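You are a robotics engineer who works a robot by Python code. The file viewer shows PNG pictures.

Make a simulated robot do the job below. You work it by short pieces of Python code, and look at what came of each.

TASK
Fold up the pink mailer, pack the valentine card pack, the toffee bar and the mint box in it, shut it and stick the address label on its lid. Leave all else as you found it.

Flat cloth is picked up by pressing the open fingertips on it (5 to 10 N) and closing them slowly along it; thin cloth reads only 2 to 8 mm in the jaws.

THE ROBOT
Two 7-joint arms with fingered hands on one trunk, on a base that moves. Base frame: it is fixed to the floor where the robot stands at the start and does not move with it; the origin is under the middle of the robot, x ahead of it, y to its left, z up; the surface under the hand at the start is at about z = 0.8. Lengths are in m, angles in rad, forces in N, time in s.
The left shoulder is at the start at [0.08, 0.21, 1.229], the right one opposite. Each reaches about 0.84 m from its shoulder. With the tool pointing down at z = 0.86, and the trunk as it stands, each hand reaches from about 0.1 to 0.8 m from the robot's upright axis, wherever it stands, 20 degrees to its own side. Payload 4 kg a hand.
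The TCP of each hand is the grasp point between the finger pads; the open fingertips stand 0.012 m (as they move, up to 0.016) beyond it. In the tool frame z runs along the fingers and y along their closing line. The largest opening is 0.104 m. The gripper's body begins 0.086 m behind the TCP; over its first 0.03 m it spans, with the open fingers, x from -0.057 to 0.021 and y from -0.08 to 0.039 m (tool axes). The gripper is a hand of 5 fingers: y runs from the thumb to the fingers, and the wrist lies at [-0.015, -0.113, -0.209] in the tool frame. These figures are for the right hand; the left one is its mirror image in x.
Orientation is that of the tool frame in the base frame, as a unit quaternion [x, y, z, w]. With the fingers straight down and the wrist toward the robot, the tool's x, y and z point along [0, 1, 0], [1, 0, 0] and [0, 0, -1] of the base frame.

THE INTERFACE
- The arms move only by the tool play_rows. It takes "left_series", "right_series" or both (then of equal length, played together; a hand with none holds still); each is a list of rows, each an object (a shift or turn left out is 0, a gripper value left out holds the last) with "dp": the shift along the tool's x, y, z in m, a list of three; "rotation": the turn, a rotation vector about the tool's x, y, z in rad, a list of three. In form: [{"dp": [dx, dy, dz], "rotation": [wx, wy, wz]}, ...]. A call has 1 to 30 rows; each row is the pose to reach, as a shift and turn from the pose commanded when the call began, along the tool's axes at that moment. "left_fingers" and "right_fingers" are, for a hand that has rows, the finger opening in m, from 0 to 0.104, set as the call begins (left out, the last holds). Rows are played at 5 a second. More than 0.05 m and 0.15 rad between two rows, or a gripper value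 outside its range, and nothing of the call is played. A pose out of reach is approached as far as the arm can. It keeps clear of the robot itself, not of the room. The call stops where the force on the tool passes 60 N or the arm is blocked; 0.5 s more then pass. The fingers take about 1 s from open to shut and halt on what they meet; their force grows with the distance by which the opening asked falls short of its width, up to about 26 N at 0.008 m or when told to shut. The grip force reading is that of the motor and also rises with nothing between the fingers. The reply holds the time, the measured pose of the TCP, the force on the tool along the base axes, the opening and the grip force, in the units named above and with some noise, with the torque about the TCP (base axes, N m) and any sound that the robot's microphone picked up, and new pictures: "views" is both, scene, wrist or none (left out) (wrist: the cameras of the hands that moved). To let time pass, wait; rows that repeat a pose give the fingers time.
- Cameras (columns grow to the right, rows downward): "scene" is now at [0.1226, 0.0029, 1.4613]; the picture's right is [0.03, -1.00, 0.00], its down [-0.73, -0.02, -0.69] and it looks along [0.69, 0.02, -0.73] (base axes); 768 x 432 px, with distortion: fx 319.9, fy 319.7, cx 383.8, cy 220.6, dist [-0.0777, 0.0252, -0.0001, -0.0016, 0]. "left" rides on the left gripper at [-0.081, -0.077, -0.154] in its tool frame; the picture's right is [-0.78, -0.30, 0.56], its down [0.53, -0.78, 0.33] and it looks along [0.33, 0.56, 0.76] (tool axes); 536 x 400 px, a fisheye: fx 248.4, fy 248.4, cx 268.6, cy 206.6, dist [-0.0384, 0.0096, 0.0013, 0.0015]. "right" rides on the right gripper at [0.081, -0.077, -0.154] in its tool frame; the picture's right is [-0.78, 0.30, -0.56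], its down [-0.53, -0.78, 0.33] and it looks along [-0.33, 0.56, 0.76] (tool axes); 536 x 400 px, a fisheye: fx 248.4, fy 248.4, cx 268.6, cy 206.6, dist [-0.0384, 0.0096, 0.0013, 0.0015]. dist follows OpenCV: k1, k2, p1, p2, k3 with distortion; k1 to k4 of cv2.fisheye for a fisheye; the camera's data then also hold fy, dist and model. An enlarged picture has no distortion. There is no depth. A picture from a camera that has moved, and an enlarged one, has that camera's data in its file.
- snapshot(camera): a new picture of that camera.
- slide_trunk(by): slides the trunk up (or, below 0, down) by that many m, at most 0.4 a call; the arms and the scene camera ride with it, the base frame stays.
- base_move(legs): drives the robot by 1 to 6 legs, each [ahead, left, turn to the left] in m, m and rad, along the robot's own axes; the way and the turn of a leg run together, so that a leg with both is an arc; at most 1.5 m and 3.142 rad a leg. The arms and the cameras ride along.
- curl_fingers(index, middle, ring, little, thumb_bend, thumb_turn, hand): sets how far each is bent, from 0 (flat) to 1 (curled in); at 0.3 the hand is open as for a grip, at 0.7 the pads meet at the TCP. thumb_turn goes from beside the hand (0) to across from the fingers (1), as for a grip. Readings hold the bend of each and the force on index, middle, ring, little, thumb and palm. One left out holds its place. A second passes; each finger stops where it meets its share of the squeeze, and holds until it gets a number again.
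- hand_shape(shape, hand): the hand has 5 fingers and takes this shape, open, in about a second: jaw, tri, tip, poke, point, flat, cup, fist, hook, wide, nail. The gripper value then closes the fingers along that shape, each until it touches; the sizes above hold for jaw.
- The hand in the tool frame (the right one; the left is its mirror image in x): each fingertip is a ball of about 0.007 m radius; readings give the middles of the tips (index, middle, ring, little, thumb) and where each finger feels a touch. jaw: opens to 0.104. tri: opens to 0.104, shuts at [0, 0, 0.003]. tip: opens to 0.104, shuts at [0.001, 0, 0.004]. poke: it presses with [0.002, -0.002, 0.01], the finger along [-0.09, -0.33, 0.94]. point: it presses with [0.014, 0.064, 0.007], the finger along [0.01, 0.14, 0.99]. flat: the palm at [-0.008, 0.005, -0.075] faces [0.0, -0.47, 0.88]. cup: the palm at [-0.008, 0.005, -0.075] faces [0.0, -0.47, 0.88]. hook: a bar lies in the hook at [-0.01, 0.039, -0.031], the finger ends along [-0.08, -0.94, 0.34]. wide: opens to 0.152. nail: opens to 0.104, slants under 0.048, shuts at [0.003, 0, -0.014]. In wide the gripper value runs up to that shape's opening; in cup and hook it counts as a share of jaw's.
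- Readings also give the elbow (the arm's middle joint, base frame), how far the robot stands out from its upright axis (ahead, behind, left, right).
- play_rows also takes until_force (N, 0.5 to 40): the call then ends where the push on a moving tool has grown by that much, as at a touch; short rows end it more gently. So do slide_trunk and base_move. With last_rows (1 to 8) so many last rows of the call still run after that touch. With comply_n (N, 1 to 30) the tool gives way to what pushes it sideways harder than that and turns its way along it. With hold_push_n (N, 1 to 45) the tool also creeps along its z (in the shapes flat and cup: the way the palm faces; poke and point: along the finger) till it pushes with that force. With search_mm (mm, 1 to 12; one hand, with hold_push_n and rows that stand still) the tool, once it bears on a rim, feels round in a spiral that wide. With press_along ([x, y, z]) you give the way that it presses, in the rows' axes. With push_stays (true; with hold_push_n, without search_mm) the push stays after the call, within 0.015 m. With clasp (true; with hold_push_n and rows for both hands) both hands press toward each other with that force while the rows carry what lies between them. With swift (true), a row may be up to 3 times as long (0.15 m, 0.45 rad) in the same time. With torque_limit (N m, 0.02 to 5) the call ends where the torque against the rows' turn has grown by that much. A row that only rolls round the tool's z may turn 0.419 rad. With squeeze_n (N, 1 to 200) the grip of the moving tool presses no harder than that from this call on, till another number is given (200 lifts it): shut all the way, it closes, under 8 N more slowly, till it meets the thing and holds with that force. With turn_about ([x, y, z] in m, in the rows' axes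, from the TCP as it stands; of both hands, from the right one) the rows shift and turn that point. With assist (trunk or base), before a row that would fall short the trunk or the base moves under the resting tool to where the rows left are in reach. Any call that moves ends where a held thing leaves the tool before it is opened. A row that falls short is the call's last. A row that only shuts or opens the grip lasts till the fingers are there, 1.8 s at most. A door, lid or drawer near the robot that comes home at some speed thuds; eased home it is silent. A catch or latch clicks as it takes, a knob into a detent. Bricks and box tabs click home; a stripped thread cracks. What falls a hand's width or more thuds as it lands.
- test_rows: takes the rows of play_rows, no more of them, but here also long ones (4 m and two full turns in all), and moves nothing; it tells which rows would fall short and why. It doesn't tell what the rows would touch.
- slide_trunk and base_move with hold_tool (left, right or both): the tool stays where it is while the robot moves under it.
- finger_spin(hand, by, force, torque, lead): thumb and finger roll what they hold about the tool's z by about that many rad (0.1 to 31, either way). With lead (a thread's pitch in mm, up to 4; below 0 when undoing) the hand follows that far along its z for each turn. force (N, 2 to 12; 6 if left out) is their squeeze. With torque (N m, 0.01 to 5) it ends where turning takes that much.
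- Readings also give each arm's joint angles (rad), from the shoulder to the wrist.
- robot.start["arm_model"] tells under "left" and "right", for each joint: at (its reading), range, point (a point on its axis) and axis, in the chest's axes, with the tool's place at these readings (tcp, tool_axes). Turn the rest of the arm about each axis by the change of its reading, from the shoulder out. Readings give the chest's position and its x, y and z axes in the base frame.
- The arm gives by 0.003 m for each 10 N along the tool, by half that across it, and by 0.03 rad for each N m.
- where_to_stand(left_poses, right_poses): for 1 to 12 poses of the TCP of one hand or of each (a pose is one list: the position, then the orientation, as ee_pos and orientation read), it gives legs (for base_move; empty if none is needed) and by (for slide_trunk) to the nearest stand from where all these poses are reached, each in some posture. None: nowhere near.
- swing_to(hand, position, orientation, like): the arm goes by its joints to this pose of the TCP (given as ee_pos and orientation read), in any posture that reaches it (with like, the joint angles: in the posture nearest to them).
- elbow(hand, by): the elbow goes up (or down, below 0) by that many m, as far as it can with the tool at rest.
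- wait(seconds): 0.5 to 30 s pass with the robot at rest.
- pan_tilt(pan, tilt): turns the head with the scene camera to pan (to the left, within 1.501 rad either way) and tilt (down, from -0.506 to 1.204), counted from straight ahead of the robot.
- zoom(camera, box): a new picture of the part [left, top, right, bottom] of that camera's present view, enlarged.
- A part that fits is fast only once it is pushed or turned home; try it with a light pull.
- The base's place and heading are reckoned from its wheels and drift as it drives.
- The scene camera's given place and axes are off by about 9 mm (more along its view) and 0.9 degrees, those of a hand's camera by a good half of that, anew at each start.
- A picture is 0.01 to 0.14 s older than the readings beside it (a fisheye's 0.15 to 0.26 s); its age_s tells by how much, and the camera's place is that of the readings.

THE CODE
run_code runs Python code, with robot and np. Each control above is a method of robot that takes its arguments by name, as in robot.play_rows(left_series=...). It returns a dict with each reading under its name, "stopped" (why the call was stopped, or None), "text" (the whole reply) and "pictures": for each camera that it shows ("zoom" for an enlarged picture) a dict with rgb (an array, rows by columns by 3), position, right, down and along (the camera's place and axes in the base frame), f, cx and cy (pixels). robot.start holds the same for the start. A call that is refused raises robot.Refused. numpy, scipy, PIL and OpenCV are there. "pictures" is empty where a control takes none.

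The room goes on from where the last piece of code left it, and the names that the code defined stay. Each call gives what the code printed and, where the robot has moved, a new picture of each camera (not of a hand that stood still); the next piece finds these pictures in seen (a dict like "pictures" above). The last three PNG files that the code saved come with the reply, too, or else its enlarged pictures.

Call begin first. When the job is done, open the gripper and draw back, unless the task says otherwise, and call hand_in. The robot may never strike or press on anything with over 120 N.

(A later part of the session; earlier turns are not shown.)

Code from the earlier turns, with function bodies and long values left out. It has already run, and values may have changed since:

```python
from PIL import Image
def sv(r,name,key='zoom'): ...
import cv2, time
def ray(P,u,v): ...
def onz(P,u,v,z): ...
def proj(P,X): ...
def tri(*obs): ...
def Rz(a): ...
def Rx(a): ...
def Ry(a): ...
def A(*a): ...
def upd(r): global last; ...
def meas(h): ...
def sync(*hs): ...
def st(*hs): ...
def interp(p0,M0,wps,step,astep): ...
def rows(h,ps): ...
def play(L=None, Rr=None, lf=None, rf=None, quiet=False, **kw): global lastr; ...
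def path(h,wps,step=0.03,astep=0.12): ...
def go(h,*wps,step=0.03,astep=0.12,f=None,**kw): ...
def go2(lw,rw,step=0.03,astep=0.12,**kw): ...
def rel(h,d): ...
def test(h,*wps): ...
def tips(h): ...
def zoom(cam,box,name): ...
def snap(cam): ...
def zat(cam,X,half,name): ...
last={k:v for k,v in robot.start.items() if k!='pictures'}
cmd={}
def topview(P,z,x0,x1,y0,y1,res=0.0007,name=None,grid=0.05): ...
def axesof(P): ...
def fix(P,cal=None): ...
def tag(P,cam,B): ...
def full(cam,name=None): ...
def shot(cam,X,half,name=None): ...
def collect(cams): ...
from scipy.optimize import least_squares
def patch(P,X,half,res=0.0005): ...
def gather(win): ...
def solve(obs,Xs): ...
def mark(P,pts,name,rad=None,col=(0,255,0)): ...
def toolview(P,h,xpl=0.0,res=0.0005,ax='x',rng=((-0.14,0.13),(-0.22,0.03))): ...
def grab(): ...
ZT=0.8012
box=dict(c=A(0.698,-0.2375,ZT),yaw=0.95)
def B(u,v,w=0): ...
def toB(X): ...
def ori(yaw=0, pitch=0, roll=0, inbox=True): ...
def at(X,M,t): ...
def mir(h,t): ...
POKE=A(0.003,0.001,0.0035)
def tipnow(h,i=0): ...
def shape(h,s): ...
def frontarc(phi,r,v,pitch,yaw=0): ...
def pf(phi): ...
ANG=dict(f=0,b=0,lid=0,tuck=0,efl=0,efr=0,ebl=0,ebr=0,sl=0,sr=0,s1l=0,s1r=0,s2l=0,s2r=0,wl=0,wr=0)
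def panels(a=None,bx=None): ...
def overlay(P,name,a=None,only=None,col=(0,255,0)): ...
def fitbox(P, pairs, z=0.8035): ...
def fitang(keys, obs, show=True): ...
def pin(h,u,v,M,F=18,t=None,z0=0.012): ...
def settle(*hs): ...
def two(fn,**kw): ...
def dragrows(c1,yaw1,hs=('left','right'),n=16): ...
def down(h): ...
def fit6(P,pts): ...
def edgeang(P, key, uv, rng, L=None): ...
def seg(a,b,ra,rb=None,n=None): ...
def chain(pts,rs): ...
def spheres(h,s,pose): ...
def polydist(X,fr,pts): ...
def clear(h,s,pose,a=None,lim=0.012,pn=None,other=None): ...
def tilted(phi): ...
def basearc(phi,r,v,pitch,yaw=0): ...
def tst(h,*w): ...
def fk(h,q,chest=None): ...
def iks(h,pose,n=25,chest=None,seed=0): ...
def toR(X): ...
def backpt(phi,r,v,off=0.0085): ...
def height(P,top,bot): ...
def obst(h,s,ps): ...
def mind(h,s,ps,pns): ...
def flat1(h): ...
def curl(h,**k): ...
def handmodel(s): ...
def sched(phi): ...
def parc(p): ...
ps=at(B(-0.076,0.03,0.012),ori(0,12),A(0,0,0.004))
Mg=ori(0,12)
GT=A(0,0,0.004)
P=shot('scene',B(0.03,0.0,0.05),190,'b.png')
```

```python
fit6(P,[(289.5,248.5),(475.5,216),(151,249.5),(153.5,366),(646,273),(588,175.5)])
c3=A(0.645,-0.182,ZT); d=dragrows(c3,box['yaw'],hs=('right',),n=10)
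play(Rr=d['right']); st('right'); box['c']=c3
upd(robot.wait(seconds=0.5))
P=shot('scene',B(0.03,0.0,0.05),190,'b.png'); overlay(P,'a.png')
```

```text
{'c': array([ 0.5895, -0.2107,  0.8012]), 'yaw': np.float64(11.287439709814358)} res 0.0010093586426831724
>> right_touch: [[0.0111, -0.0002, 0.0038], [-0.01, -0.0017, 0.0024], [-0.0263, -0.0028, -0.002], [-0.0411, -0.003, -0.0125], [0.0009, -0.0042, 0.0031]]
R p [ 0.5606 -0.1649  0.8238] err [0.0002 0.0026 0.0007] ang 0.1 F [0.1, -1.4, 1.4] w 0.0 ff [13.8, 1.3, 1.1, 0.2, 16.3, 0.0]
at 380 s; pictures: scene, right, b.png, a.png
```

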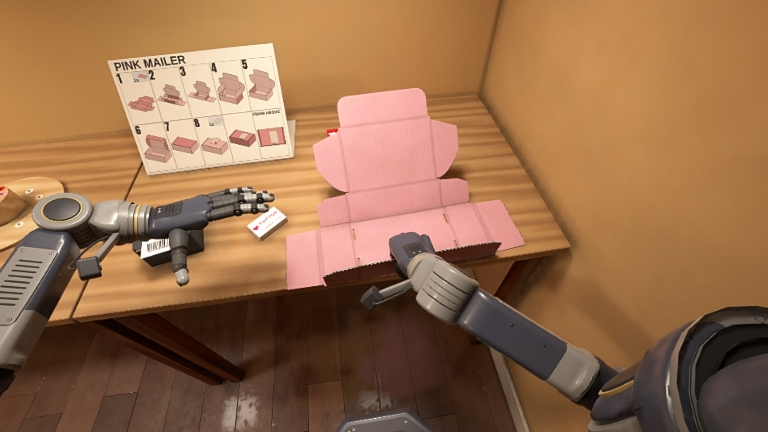

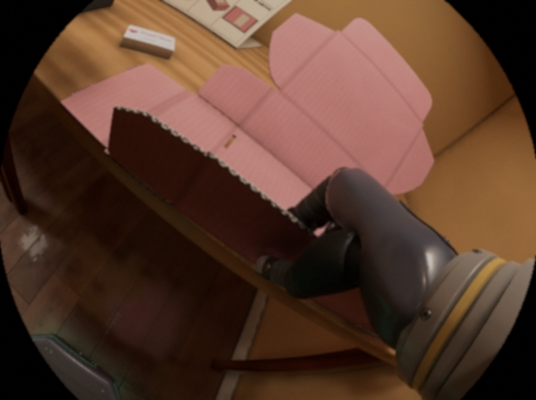

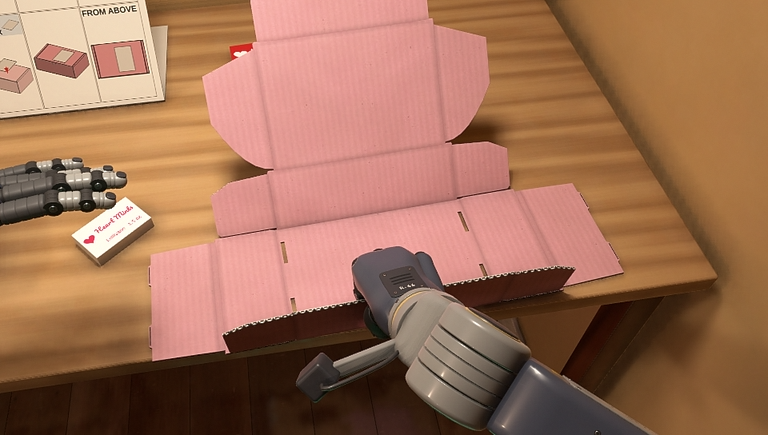

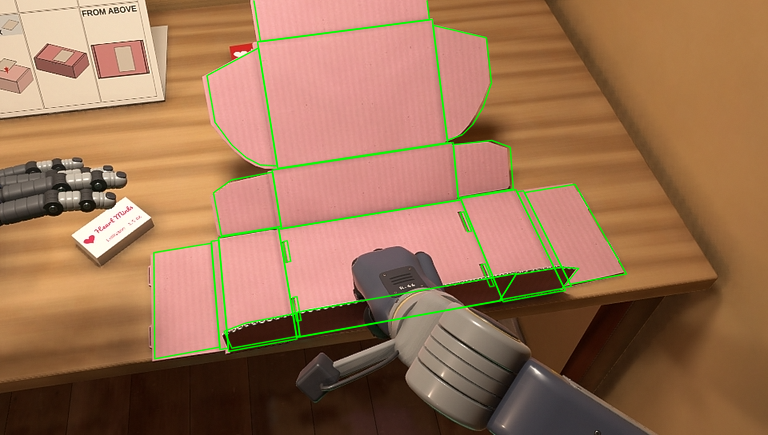

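```python
fit6(P,[(284.5,252),(463,221),(151,254),(151.5,360),(623,272.5),(573,183.5)])
_hm2=handmodel
def handmodel(s):
    if s=='flatT':
        m=_hm2('flat'); m['thumb']=np.array(chain([(0.004,-0.028,-0.1),(0.05,-0.02,-0.088),(0.083,-0.015,-0.078),(0.106,-0.012,-0.072)],[0.014,0.012,0.009,0.008])); return m
    return _hm2(s)
play(Rr=[cmd['right']]*8,rf=0.0,squeeze_n=200,hold_push_n=8,push_stays=True,press_along=down('right')); st('right'); print(toB(tips('right')))
IL=tipnow('left',0)
def sched(phi): return ori(np.interp(phi,[45,75,135],[-82,-90,-92]),np.interp(phi,[45,95,135],[32,33,30]),np.interp(phi,[45,75,135],[-10,-15,-35]))
def parc(p): return at(backpt(p,0.14,np.interp(p,[45,80],[0.125,0.10])),sched(p),IL)
Wb=[at(B(0.17,0.22,0.13),sched(45),IL),at(backpt(36,0.14,0.2),sched(45),IL),at(backpt(36,0.14,0.135),sched(45),IL)]
for ps in Wb: print(clear('left','flatT',ps,lim=0.015),obst('left','flatT',ps))
for p in range(45,136,15): print(p,clear('left','flatT',parc(p),dict(b=p,lid=0,wl=0),lim=0.008,other=(0.003,meas('right'))),obst('left','flatT',parc(p)),'|',clear('right',0.003,meas('right'),dict(b=p,lid=3),lim=-0.0+0.01).count('lid'))
tst('left',*Wb,*[parc(p) for p in range(45,136,15)])
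```

```text
{'c': array([ 0.6436, -0.1795,  0.8012]), 'yaw': np.float64(11.617188605789796)} res 0.0012481476414412107
>> left_mean force: [-0.4, -0.01, -0.2] | right_mean force: [-2.08, 0.29, 7.14] | right_touch: [[0.0078, 0.0005, 0.0036], [-0.0109, -0.0013, 0.0015], [-0.026, -0.0026, -0.0011], [-0.0415, -0.0021, -0.0134], [0.0002, -0.0032, 0.0034]]
R p [ 0.5605 -0.1644  0.8228] err [0. 0. 0.] ang 0.0 F [-2.0, -0.2, 7.4] w 0.0 ff [17.8, 4.0, 2.5, 1.3, 27.1, 0.0]
[[-0.0742  0.0388  0.0177]
 [-0.0733  0.0212  0.0202]
 [-0.0728  0.0057  0.0228]
 [-0.0738 -0.0107  0.0356]
 [-0.0852  0.0309  0.0168]]
 {'disp': 0.042, 'mint': 0.097}
 {'disp': -0.002, 'mint': 0.045}
 {'disp': 0.035, 'mint': 0.048}
45 index/wl:-9 others/wl:6 {'disp': 0.05, 'mint': 0.06} | 0
60 index/wl:-5 index/lid:3 {'disp': 0.071, 'mint': 0.076} | 0
75 index/lid:1 index/wl:1 {'disp': 0.087, 'mint': 0.088} | 0
90 index/lid:1 index/wl:1 {'disp': 0.087, 'mint': 0.091} | 0
105 index/lid:0 index/wl:1 {'disp': 0.081, 'mint': 0.089} | 0
120 index/lid:-1 index/wl:1 {'disp': 0.072, 'mint': 0.081} | 0
135 index/lid:-1 index/wl:1 others/lid:4 {'disp': 0.062, 'mint': 0.066} | 3
left hand would fall short: row 1, 2, 3, 4, 5, 6 (row 1: joint 4 at its end (1 is at the shoulder); short by 0.05 m and 0.0 rad; another posture of the arm reaches the last pose; with assist the robot looks for a place from which the rows are in reach)
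at 382 s; pictures: scene
```

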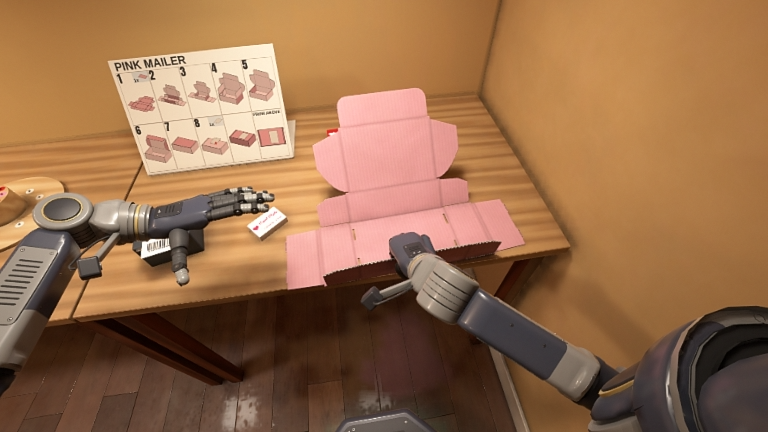

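```python
for y0 in (-62,-55):
    def sched(phi): return ori(np.interp(phi,[45,90,135],[y0,-85,-92]),np.interp(phi,[45,95,135],[24,33,30]),np.interp(phi,[45,75,135],[-10,-15,-35]))
    def parc(p): return at(backpt(p,np.interp(p,[45,80],[0.155,0.14]),np.interp(p,[45,85],[0.135,0.10])),sched(p),IL)
    Wb=[at(B(0.19,0.23,0.14),sched(45),IL),at(backpt(33,0.16,0.21),sched(45),IL),at(backpt(33,0.16,0.15),sched(45),IL)]
    for ps in Wb: print(clear('left','flatT',ps,lim=0.015),obst('left','flatT',ps))
    for p in range(45,136,15): print(p,clear('left','flatT',parc(p),dict(b=p,lid=0,wl=0),lim=0.008,other=(0.003,meas('right'))))
    tst('left',*Wb,*[parc(p) for p in range(45,136,15)])
```

```text
{'disp': 0.081, 'mint': 0.124}
 {'disp': 0.033, 'mint': 0.066}
 {'disp': 0.058, 'mint': 0.066}
45 index/wl:-8 others/wl:-3
60 index/wl:-9 others/wl:1
75 index/wl:-10 index/lid:1
90 index/lid:1 index/wl:1 palm/wl:8
105 index/lid:0 index/wl:1
120 index/lid:-1 index/wl:1
135 index/lid:-1 index/wl:1 others/lid:4
left hand would fall short: row 2, 3 (row 2: joint 4 at its end (1 is at the shoulder); short by 0.016 m and 0.0 rad; another posture of the arm reaches the last pose; with assist the robot looks for a place from which the rows are in reach)
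 {'disp': 0.083, 'mint': 0.123}
 {'disp': 0.035, 'mint': 0.065}
 {'disp': 0.063, 'mint': 0.065}
45 index/wl:-9 others/wl:-5
60 index/wl:-9 others/wl:-2
75 index/wl:-10 index/lid:2 others/wl:6
90 index/lid:1 index/wl:1 palm/wl:8
105 index/lid:0 index/wl:1
120 index/lid:-1 index/wl:1
135 index/lid:-1 index/wl:1 others/lid:4
every row is in reach
at 382 s; pictures: scene
```

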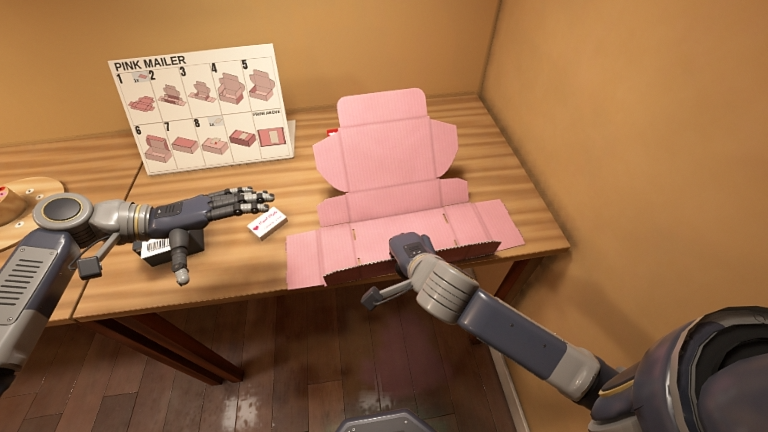

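```python
go('left',Wb[0],quiet=True); print(last['left_elbow'])
go('left',*Wb[1:],step=0.012,quiet=True); print(last['left_elbow'])
ps=path('left',[parc(p) for p in range(45,116,5)],step=0.008); play(L=ps+[ps[-1]]*3); st(); print(last['left_elbow'])
P=shot('scene',B(0.0,0.0,0.08),200,'b.png'); overlay(P,'a.png',dict(b=115,lid=0,wl=0))
```

```text
L p [0.7283 0.1387 0.8773] err [-0.001   0.0006  0.0002] ang 0.3 F [0.2, -0.2, -0.8] w 0.1455 ff [0.0, 0.1, 0.0, 0.0, 0.0, 0.0]
[0.3186, 0.287, 1.0455]
L p [0.7684 0.0659 0.8199] err [-0.0013  0.0011  0.0015] ang 0.3 F [0.3, 0.0, -0.8] w 0.1455 ff [0.0, 0.0, 0.0, 0.1, 0.0, 0.1]
[0.3625, 0.2262, 1.031]
>> left_touch: [[-0.016, 0.0945, -0.0226], -, -, -, -] | right_touch: [[0.0073, 0.0001, 0.0041], [-0.0091, -0.0011, 0.002], [-0.0277, -0.0021, -0.0002], [-0.0406, -0.0025, -0.0132], [0.0003, -0.0031, 0.003]]
>> left_mean force: [1.08, -0.1, 0.93] | left_touch: [[-0.0152, 0.094, -0.0217], -, -, -, -] | right_mean force: [-2.63, 0.38, 7.73] | right_touch: [[0.0068, -0.0002, 0.0039], [-0.0096, -0.0011, 0.0027], [-0.0271, -0.0023, -0.0002], [-0.0402, -0.0014, -0.0142], [0.0004, -0.0029, 0.003]]
L p [ 0.6087 -0.0157  0.8649] err [-0.0018 -0.0001  0.0017] ang 0.5 F [1.4, 0.8, 0.4] w 0.1465 ff [1.2, 0.1, 0.0, 0.0, 0.0, 0.0]
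R p [ 0.5606 -0.1646  0.8225] err [ 0.0001 -0.0002 -0.0003] ang 0.2 F [-1.6, 0.5, 6.7] w 0.0 ff [17.3, 3.4, 2.8, 0.6, 25.5, 0.0]
[0.3375, 0.2426, 1.0192]
at 395 s; pictures: scene, left, b.png, a.png
```

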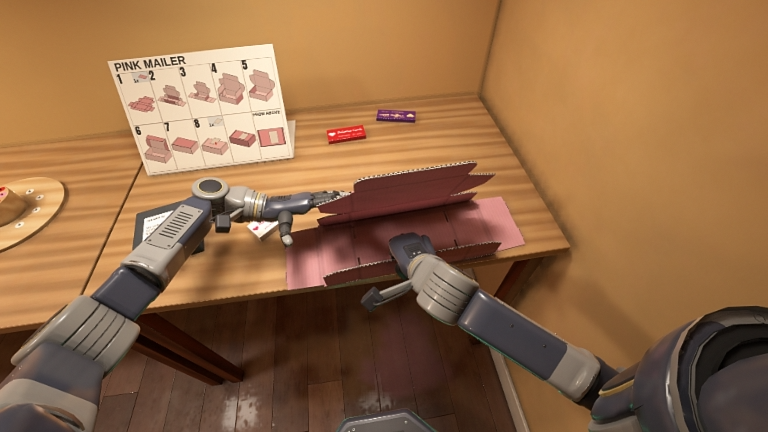

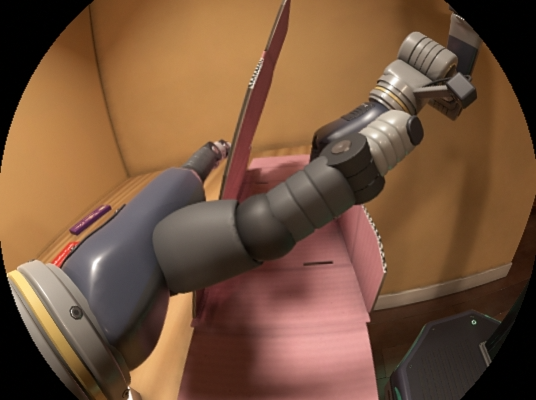

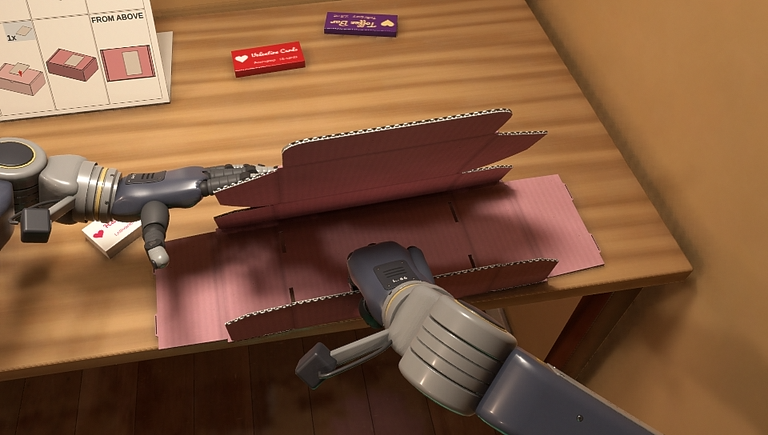

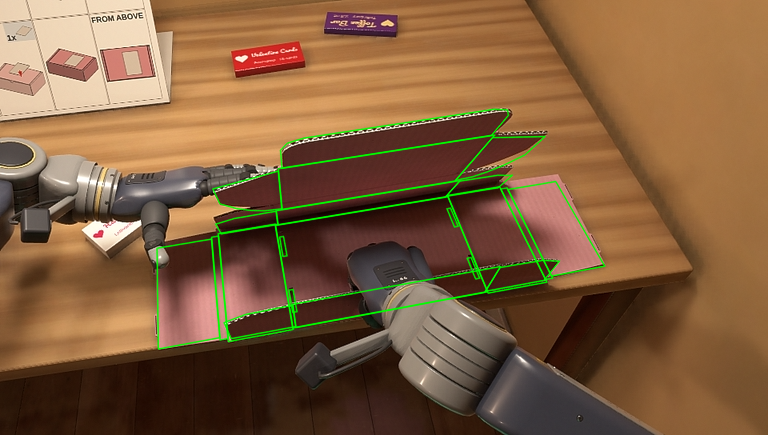

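```python
def parc2(p): 
    M=ori(-92,np.interp(p,[115,135],[31.5,24]),np.interp(p,[115,135],[-28,-25]))
    return at(backpt(p,np.interp(p,[115,130],[0.14,0.09]),0.10),M,IL)
for p in (115,120,125,130,135,138): print(p,clear('left','flatT',parc2(p),dict(b=p,lid=0,wl=0),lim=0.008,other=(0.003,meas('right'))),obst('left','flatT',parc2(p)))
tst('left',*[parc2(p) for p in (120,125,130,135,138)])
```

```text
115 index/lid:-1 index/wl:1 {'disp': 0.076, 'mint': 0.085}
120 index/lid:-1 index/wl:1 {'disp': 0.07, 'mint': 0.071}
125 index/lid:-1 index/wl:1 {'disp': 0.066, 'mint': 0.058}
130 index/lid:-1 index/wl:1 {'disp': 0.064, 'mint': 0.046}
135 index/lid:-1 index/wl:2 others/b:7 {'disp': 0.068, 'mint': 0.048}
138 index/lid:-1 index/wl:1 others/b:6 others/lid:7 {'disp': 0.066, 'mint': 0.046}
every row is in reach
at 395 s; pictures: scene
```

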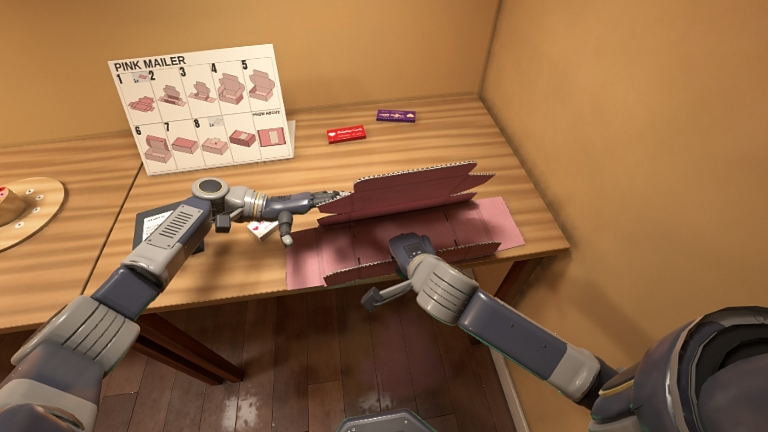

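```python
ps=path('left',[parc2(p) for p in (120,125,130,134,137)],step=0.007); play(L=ps+[ps[-1]]*4); st()
P=shot('scene',B(0.0,0.0,0.08),200); overlay(P,'c.png',dict(b=137,lid=0,wl=0))
ps=path('left',[parc2(p) for p in (130,120)]+[parc(p) for p in (110,100,90,80)]+[at(backpt(72,0.14,0.13),sched(75),IL)],step=0.012); play(L=ps+[ps[-1]]*4); st()
P=shot('scene',B(0.0,0.0,0.08),200,'b.png'); overlay(P,'a.png',dict(b=90,lid=0,wl=0))
```

```text
>> left_mean force: [0.66, 0.72, 2.63] | left_touch: [[-0.0152, 0.0964, -0.0231], -, -, -, -] | right_mean force: [-1.18, 1.37, 7.43] | right_touch: [[0.0056, -0.0006, 0.0043], [-0.0104, -0.0014, 0.0022], [-0.0269, -0.0022, -0.001], [-0.0411, -0.002, -0.0145], [-0.0001, -0.0034, 0.0028]]
L p [ 0.6107 -0.0043  0.8088] err [-0.0013  0.001   0.0011] ang 0.9 F [0.7, 0.3, 2.6] w 0.1458 ff [2.5, 0.0, 0.0, 0.0, 0.1, 0.0]
R p [ 0.5608 -0.1644  0.8226] err [ 0.0003  0.     -0.0002] ang 0.3 F [-1.5, 1.5, 7.5] w 0.0 ff [17.8, 3.6, 2.9, 0.6, 25.1, 0.0]
>> left_mean force: [0.03, 0.25, -0.13] | right_mean force: [-0.42, 1.3, 7.02] | right_touch: [[0.0059, 0.0002, 0.0042], [-0.0105, -0.0012, 0.0027], [-0.0255, -0.0022, -0.0014], -, [0.0001, -0.0025, 0.0035]]
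L p [0.7043 0.0346 0.8625] err [-0.0017  0.0007  0.0002] ang 0.4 F [-0.1, 0.3, 0.5] w 0.1453 ff [0.0, 0.0, 0.0, 0.0, 0.1, 0.1]
R p [ 0.5606 -0.1644  0.8225] err [ 0.0001  0.     -0.0003] ang 0.1 F [-0.1, 1.3, 6.8] w 0.0 ff [18.4, 3.4, 2.9, 0.1, 23.6, 0.0]
at 402 s; pictures: scene, left, c.png, b.png, a.png
```

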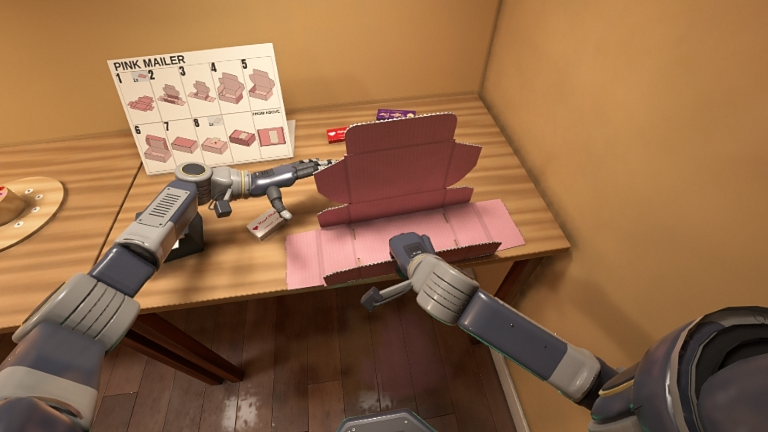

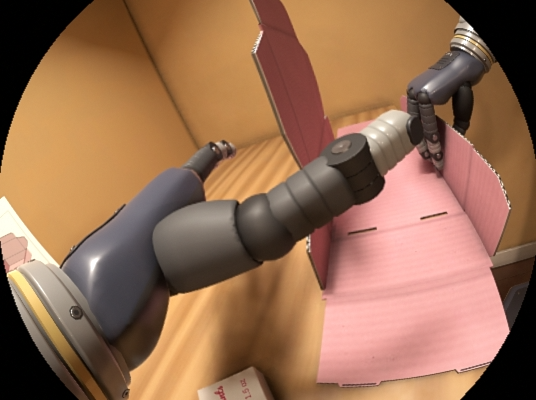

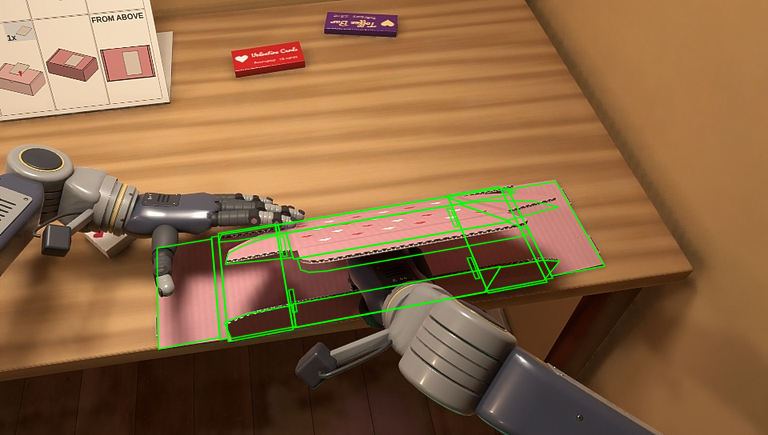

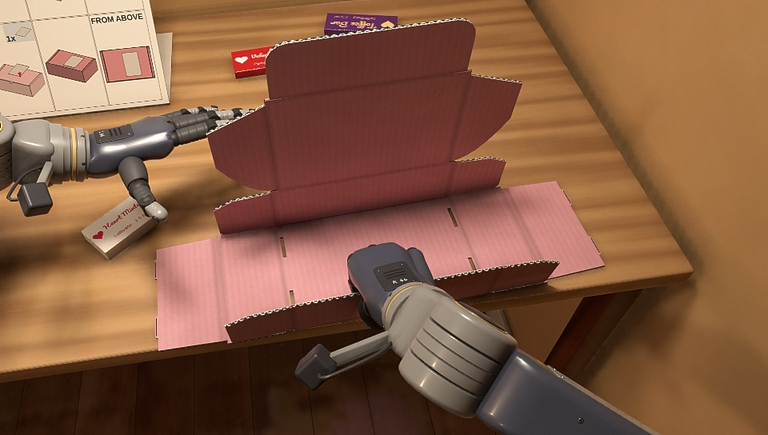

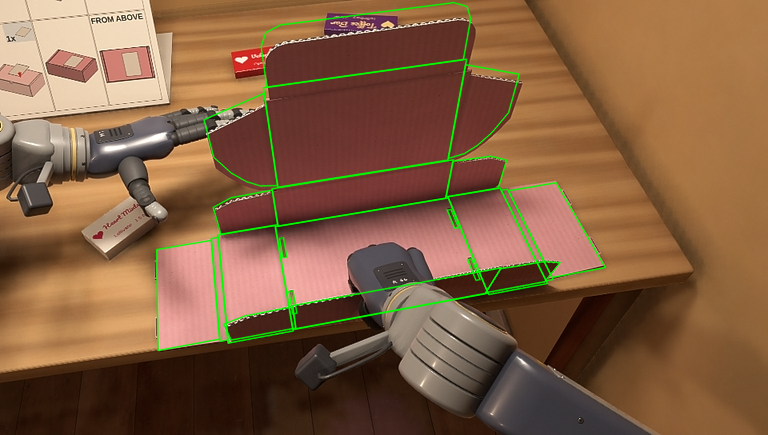

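```python
go('left',rel('left',Rz(box['yaw'])@A(0,0.09,0.03)),(B(-0.02,0.36,0.2),ori(-75,20)),quiet=True)
shape('left','poke'); settle('left')
ANG.update(b=90,lid=0,wl=0)
Pl=shot('left',B(0.03,0.1,0.12),130,'b.png'); overlay(Pl,'a.png')
```

```text
L p [0.5495 0.1698 1.0015] err [-0.002   0.0007  0.0003] ang 0.3 F [-0.3, -0.6, 0.7] w 0.1453 ff [0.0, 0.1, 0.0, 0.1, 0.1, 0.1]
at 408 s; pictures: scene, left, b.png, a.png
```

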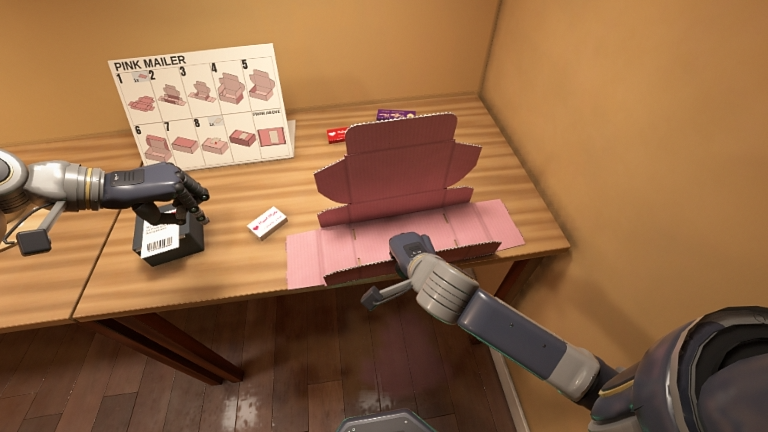

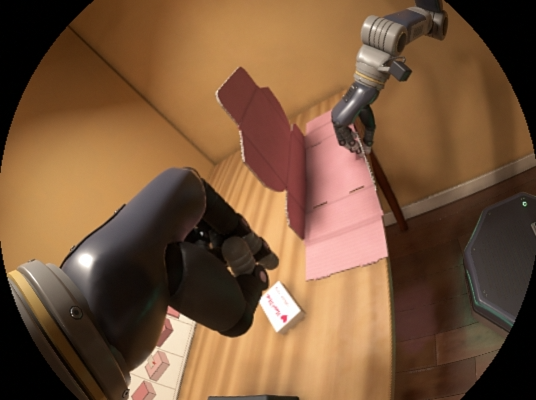

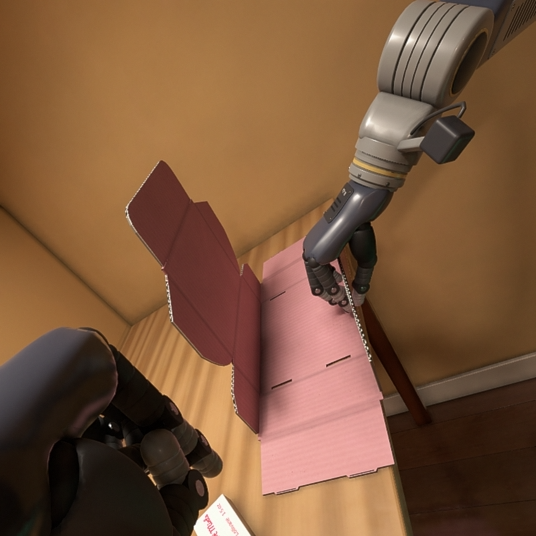

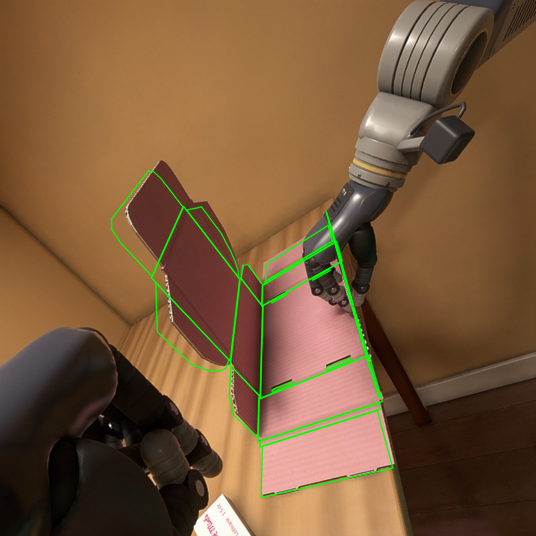

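```python
fitang(['b','lid','wl'],[(Pl,'ebl',2,(238,415)),(P,'ebr',2,(505,160)),(P,'ebl',2,(214,210)),(Pl,'lid',2,(163,266)),(Pl,'lid',1,(193,202)),(Pl,'wl',5,(169,287)),(P,'wl',5,(207,133)),(P,'wr',5,(521,81))])
shape('left','point'); IL=tipnow('left',0); print(IL)
Mw=ori(-35,45)
for u in (0.03,0.06,0.12): print(clear('left','point',at(B(u,0.14,0.18),Mw,IL),dict(b=90 if u<0.1 else 72),lim=0.01,other=(0.003,meas('right'))))
tst('left',at(B(0.02,0.14,0.18),Mw,IL),at(B(0.13,0.14,0.17),Mw,IL))
```

```text
{'b': 95.9, 'lid': -4.9, 'wl': 22.2} res [-0.9 -1.8  2.7  3.  -0.9  0.7 -5.3  6.8 -4.7 -0.2 13.4 26.6  3.6  9.   1.1 -1.4]
[-0.0131  0.0581  0.0024]

index/wl:2
index/wl:1
every row is in reach
at 410 s; pictures: scene
```

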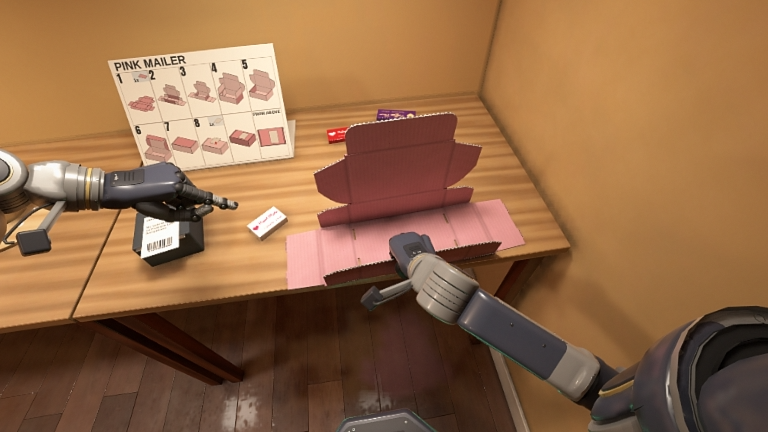

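```python
lib7=r'''
from scipy.ndimage import map_coordinates
def masks(P):
    im=cv2.GaussianBlur(P['rgb'].astype(np.float32),(0,0),0.8); r,g,b=im[...,0],im[...,1],im[...,2]
    pink=(b/(g+1)>0.80)&(r/(g+1)>1.22)&(r>35)&(r/(g+1)<2.8)
    bg=(b/(g+1)<0.70)&(r/(g+1)>1.15)&(r>50)
    pink=cv2.morphologyEx(pink.astype(np.uint8),cv2.MORPH_OPEN,np.ones((3,3)))>0
    bg=cv2.morphologyEx(bg.astype(np.uint8),cv2.MORPH_OPEN,np.ones((3,3)))>0
    dp=cv2.distanceTransform((~pink).astype(np.uint8),cv2.DIST_L2,5); db=cv2.distanceTransform((~bg).astype(np.uint8),cv2.DIST_L2,5)
    return dp,db
def edgepts(pn,n=10):
    return np.concatenate([np.linspace(p[i],p[(i+1)%len(p)],n+2)[1:-1] for k,(fr,p) in pn.items() if not k.startswith('slot') for i in range(len(p))])
def silfit(Ps,keys,pose=True,it=(25,12,6,4),show=True):
    Ms=[masks(P) for P in Ps]
    def unpack(x):
        bx=dict(c=box['c']+A(x[0],x[1],0)*0.001,yaw=box['yaw']+x[2]) if pose else box
        return panels({k:ANG[k]+d for k,d in zip(keys,x[3:])},bx),bx
    x=np.zeros(3+len(keys))
    for thr in it:
        pn,_=unpack(x); E=edgepts(pn); sel=[]
        for P,(dp,db) in zip(Ps,Ms):
            H,W=dp.shape; m=np.zeros((H,W),np.uint8)
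            for k,(fr,p) in pn.items():
                if not k.startswith('slot') and ((p-P['position'])@P['along']).min()>0.01: cv2.fillPoly(m,[np.round(proj(P,p)).astype(np.int32)],1)
            m=cv2.morphologyEx(m,cv2.MORPH_CLOSE,np.ones((7,7))); din=cv2.distanceTransform(m,cv2.DIST_L2,5)
            uv=proj(P,E); ok=(uv[:,0]>3)&(uv[:,0]<W-4)&(uv[:,1]>3)&(uv[:,1]<H-4)&((E-P['position'])@P['along']>0.02)
            c=np.clip(uv[:,::-1].T,0,[[H-1],[W-1]]); a=map_coordinates(dp,c,order=1); b=map_coordinates(db,c,order=1)
            sel.append(ok&(map_coordinates(din,c,order=1)<2)&(a<thr+2)&(b<thr+2))
        def res(x):
            E=edgepts(unpack(x)[0]); o=[]
            for P,(dp,db),s in zip(Ps,Ms,sel):
                if s.sum()==0: continue
                c=proj(P,E[s])[:,::-1].T; o.append((map_coordinates(dp,c,order=1,mode='nearest')-map_coordinates(db,c,order=1,mode='nearest'))*0.7+0.7)
            return np.concatenate(o+[x*0.03])
        s=least_squares(res,x,loss='soft_l1',f_scale=1.5,diff_step=None,x_scale=1.0,jac=lambda x:np.stack([(res(x+e*0.3)-res(x-e*0.3))/0.6 for e in np.eye(len(x))],1),max_nfev=15); x=s.x
    bx=unpack(x)[1]; box.update(bx)
    for k,d in zip(keys,x[3:]): ANG[k]=float(ANG[k]+d)
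    if show: print('box',box['c'][:2],round(box['yaw'],2),{k:round(ANG[k],1) for k in keys},'n',[int(q.sum()) for q in sel],'med',np.median(abs(s.fun)).round(2))
def multi(Ps,name,**k):
    ims=[overlay(P,None,**k) for P in Ps]; H=max(i.shape[0] for i in ims)
    Image.fromarray(np.hstack([np.pad(i,((0,H-i.shape[0]),(0,0),(0,0))) for i in ims])).save(name)
'''
exec(lib7)
ANG.update(b=91,lid=3,wl=8)
t0=time.time(); silfit([P,Pl],['b','lid','wl','wr','tuck','f']); print(time.time()-t0); multi([P,Pl],'a.png')
```

```text
box [ 0.6455 -0.1818] 12.25 {'b': 93.1, 'lid': 1.1, 'wl': 7.1, 'wr': -3.3, 'tuck': 3.9, 'f': 79.5} n [237, 313] med 0.93
3.9970061779022217
at 410 s; pictures: a.png
```

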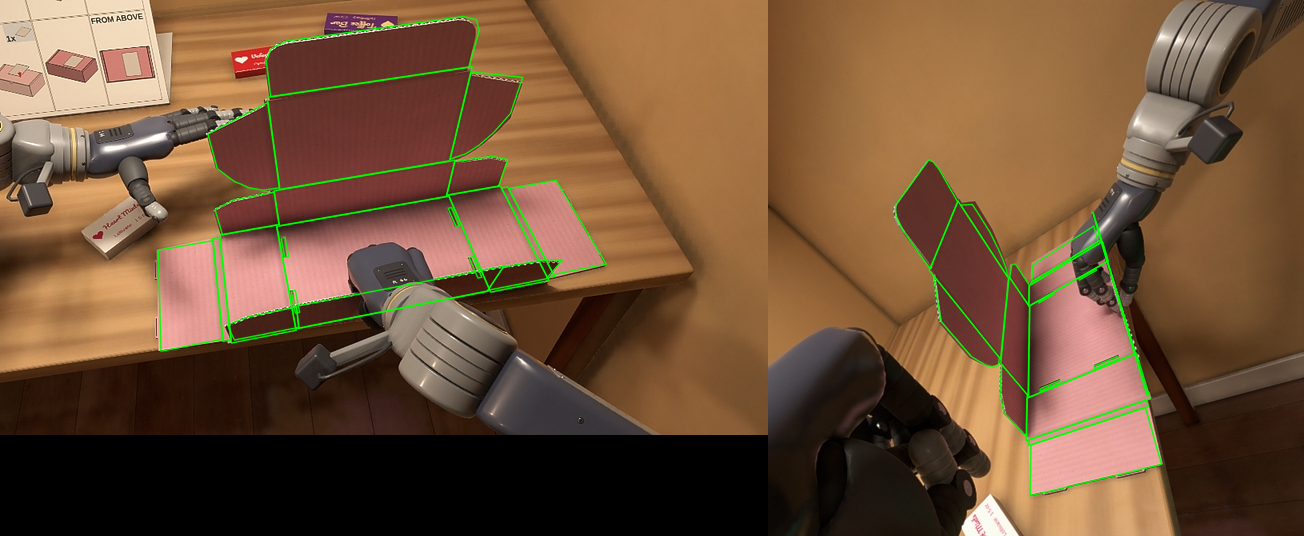

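```python
go('left',at(B(0.0,0.2,0.2),Mw,IL),at(B(0.03,0.155,0.175),Mw,IL),quiet=True)
ps=path('left',[at(B(0.11,0.155,0.17),Mw,IL)],step=0.008); play(L=ps+[ps[-1]]*4); st()
Pq=shot('scene',B(0.0,0.0,0.08),200); Pr=shot('left',B(0.08,0.1,0.1),150)
go('left',at(B(0.03,0.155,0.175),Mw,IL),step=0.012,quiet=True)
VL=(B(-0.02,0.36,0.2),ori(-75,20))
go('left',at(B(0.0,0.2,0.2),Mw,IL),VL,quiet=True); settle('left')
P=shot('scene',B(0.0,0.0,0.08),200); Pl=shot('left',B(0.03,0.1,0.12),130)
ANG.update(b=88,lid=0,wl=2); silfit([P,Pl],['b','lid','wl','wr','tuck','f']); multi([P,Pl],'a.png')
```

```text
L p [0.6081 0.0039 0.9367] err [ 0.0002 -0.0012 -0.0001] ang 0.3 F [0.0, -0.1, -0.4] w 0.0 ff [0.0, 0.0, 0.0, 0.0, 0.0, 0.0]
>> left_mean force: [-0.17, 0.07, -0.17] | right_mean force: [0.54, 1.77, 7.34] | right_touch: [[0.0061, -0.0002, 0.0042], [-0.0111, -0.0011, 0.002], [-0.027, -0.0029, -0.0005], -, [-0.0004, -0.0046, 0.0035]]
L p [0.6854 0.0202 0.9337] err [-0.0007 -0.0018  0.0019] ang 0.3 F [0.5, -1.5, -0.4] w 0.0 ff [0.1, 0.0, 0.0, 0.1, 0.1, 0.0]
R p [ 0.5606 -0.1643  0.8224] err [ 0.0001  0.0001 -0.0004] ang 0.2 F [0.9, 1.4, 6.5] w 0.0 ff [18.8, 2.9, 3.6, 0.1, 23.4, 0.1]
L p [0.6087 0.0046 0.9375] err [ 0.0008 -0.0005  0.0007] ang 0.3 F [-0.2, -0.9, -0.2] w 0.0 ff [0.0, 0.0, 0.0, 0.1, 0.1, 0.0]
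L p [0.5512 0.1662 1.0023] err [0.0016 0.0004 0.0011] ang 0.4 F [-0.3, 0.8, -0.4] w 0.0 ff [0.0, 0.0, 0.1, 0.0, 0.0, 0.0]
box [ 0.6445 -0.1806] 12.27 {'b': 79.1, 'lid': -0.4, 'wl': -1.2, 'wr': -3.1, 'tuck': -2.9, 'f': 78.0} n [277, 289] med 0.87
at 420 s; pictures: scene, left, a.png
```

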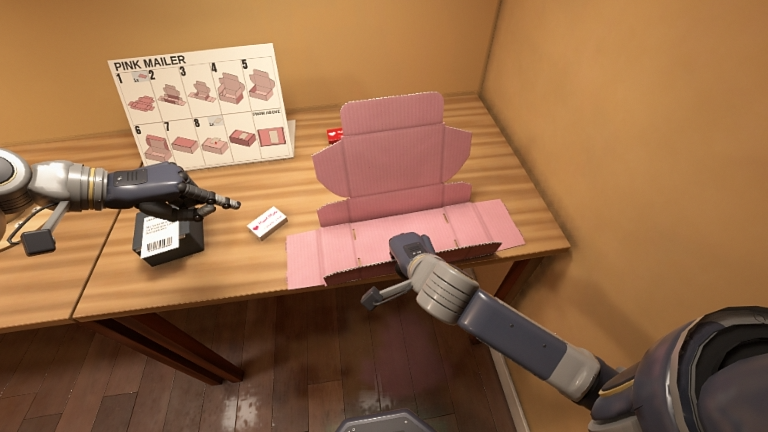

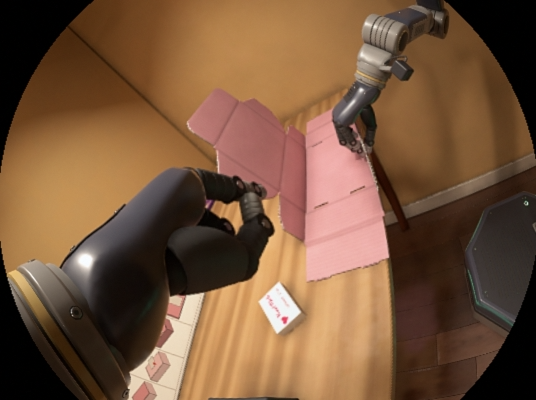

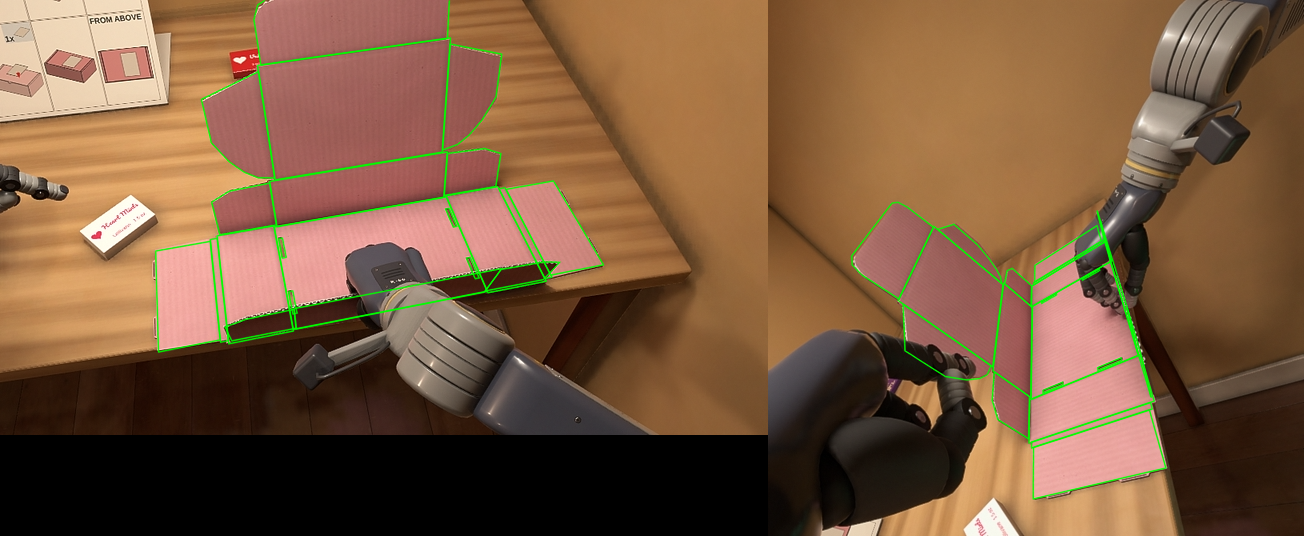

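```python
ANG.update(lid=0,wl=0,wr=0,tuck=0)
play(Rr=[cmd['right']]*6,rf=0.05,quiet=True); settle('right')
go('right',rel('right',[0,0,0.12]),step=0.015)
Mp=ori(35,0,0)
go('right',at(B(-0.01,-0.03,0.14),Mp,POKE)); shape('right','poke'); settle('right')
P=shot('scene',B(0.0,0.0,0.08),200); Pl=shot('left',B(0.03,0.1,0.12),130)
silfit([P,Pl],['b','f']); multi([P,Pl],'a.png')
def earpt(q,s,e,r=0.058,z=0.035,du=0):
    k=1 if q=='b' else -1; a=np.radians(e)
    X=A(k*0.076+du,s*0.1135,z)+r*A(-k*np.sin(a),s*np.cos(a),0)+0.0085*A(k*np.cos(a),s*np.sin(a),0); return B(*X)
def earM(q,s,e):
    return ori(-s*(np.interp(e,[0,60,135],[78,72,58]) if q=='b' else np.interp(e,[0,135],[85,85])),25)
pinpose=at(B(0,-0.03,0.0095),Mp,POKE)
for q in 'bf':
    for e in (-15,0,30,60,90,115,135):
        a=dict(b=90,f=88,ebl=90); a['e'+q+'l']=max(e,0); ps=at(earpt(q,1,e),earM(q,1,e),IL)
        print(q,e,clear('left','point',ps,a,lim=0.008,other=('poke',pinpose)),obst('left','point',ps))
    tst('left',at(earpt(q,1,-15,z=0.12,r=0.1),earM(q,1,0),IL),*[at(earpt(q,1,e),earM(q,1,e),IL) for e in (-15,45,90,135)])
print(clear('right','poke',pinpose,dict(b=95,f=95,ebl=135,efl=135),lim=0.015))
```

```text
R p [ 0.5598 -0.1653  0.9387] err [-0.0018  0.0009  0.0003] ang 0.0 F [0.5, -0.1, -0.5] w 0.0488 ff [0.0, 0.0, 0.0, 0.1, 0.0, 0.1]
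R p [ 0.6411 -0.2158  0.9446] err [-0.0015 -0.001  -0.0001] ang 0.2 F [-0.1, -0.5, 1.1] w 0.0488 ff [0.1, 0.0, 0.0, 0.0, 0.1, 0.1]
box [ 0.6441 -0.1811] 12.3 {'b': 78.3, 'f': 78.5} n [233, 320] med 0.72
b -15  {'disp': 0.045, 'mint': 0.03}
b 0 index/ebl:-3 {'disp': 0.044, 'mint': 0.028}
b 30 index/ebl:-1 {'disp': 0.059, 'mint': 0.037}
b 60 index/ebl:-3 {'disp': 0.091, 'mint': 0.063}
b 90 index/ebl:-3 {'disp': 0.133, 'mint': 0.091}
b 115 index/ebl:-3 {'disp': 0.164, 'mint': 0.11}
b 135 index/ebl:-3 {'disp': 0.184, 'mint': 0.12}
every row is in reach
f -15  {'disp': 0.139, 'mint': 0.139}
f 0 index/efl:-2 {'disp': 0.126, 'mint': 0.126}
f 30 index/efl:-3 {'disp': 0.102, 'mint': 0.105}
f 60 index/efl:-3 {'disp': 0.091, 'mint': 0.093}
f 90 index/efl:-3 {'disp': 0.099, 'mint': 0.094}
f 115 index/efl:-3 {'disp': 0.117, 'mint': 0.101}
f 135 index/efl:-2 {'disp': 0.135, 'mint': 0.111}
every row is in reach
index/base:0 index/table:2 others/lid:6 palm/lid:7 others/b:8
at 430 s; pictures: scene, right, a.png
```

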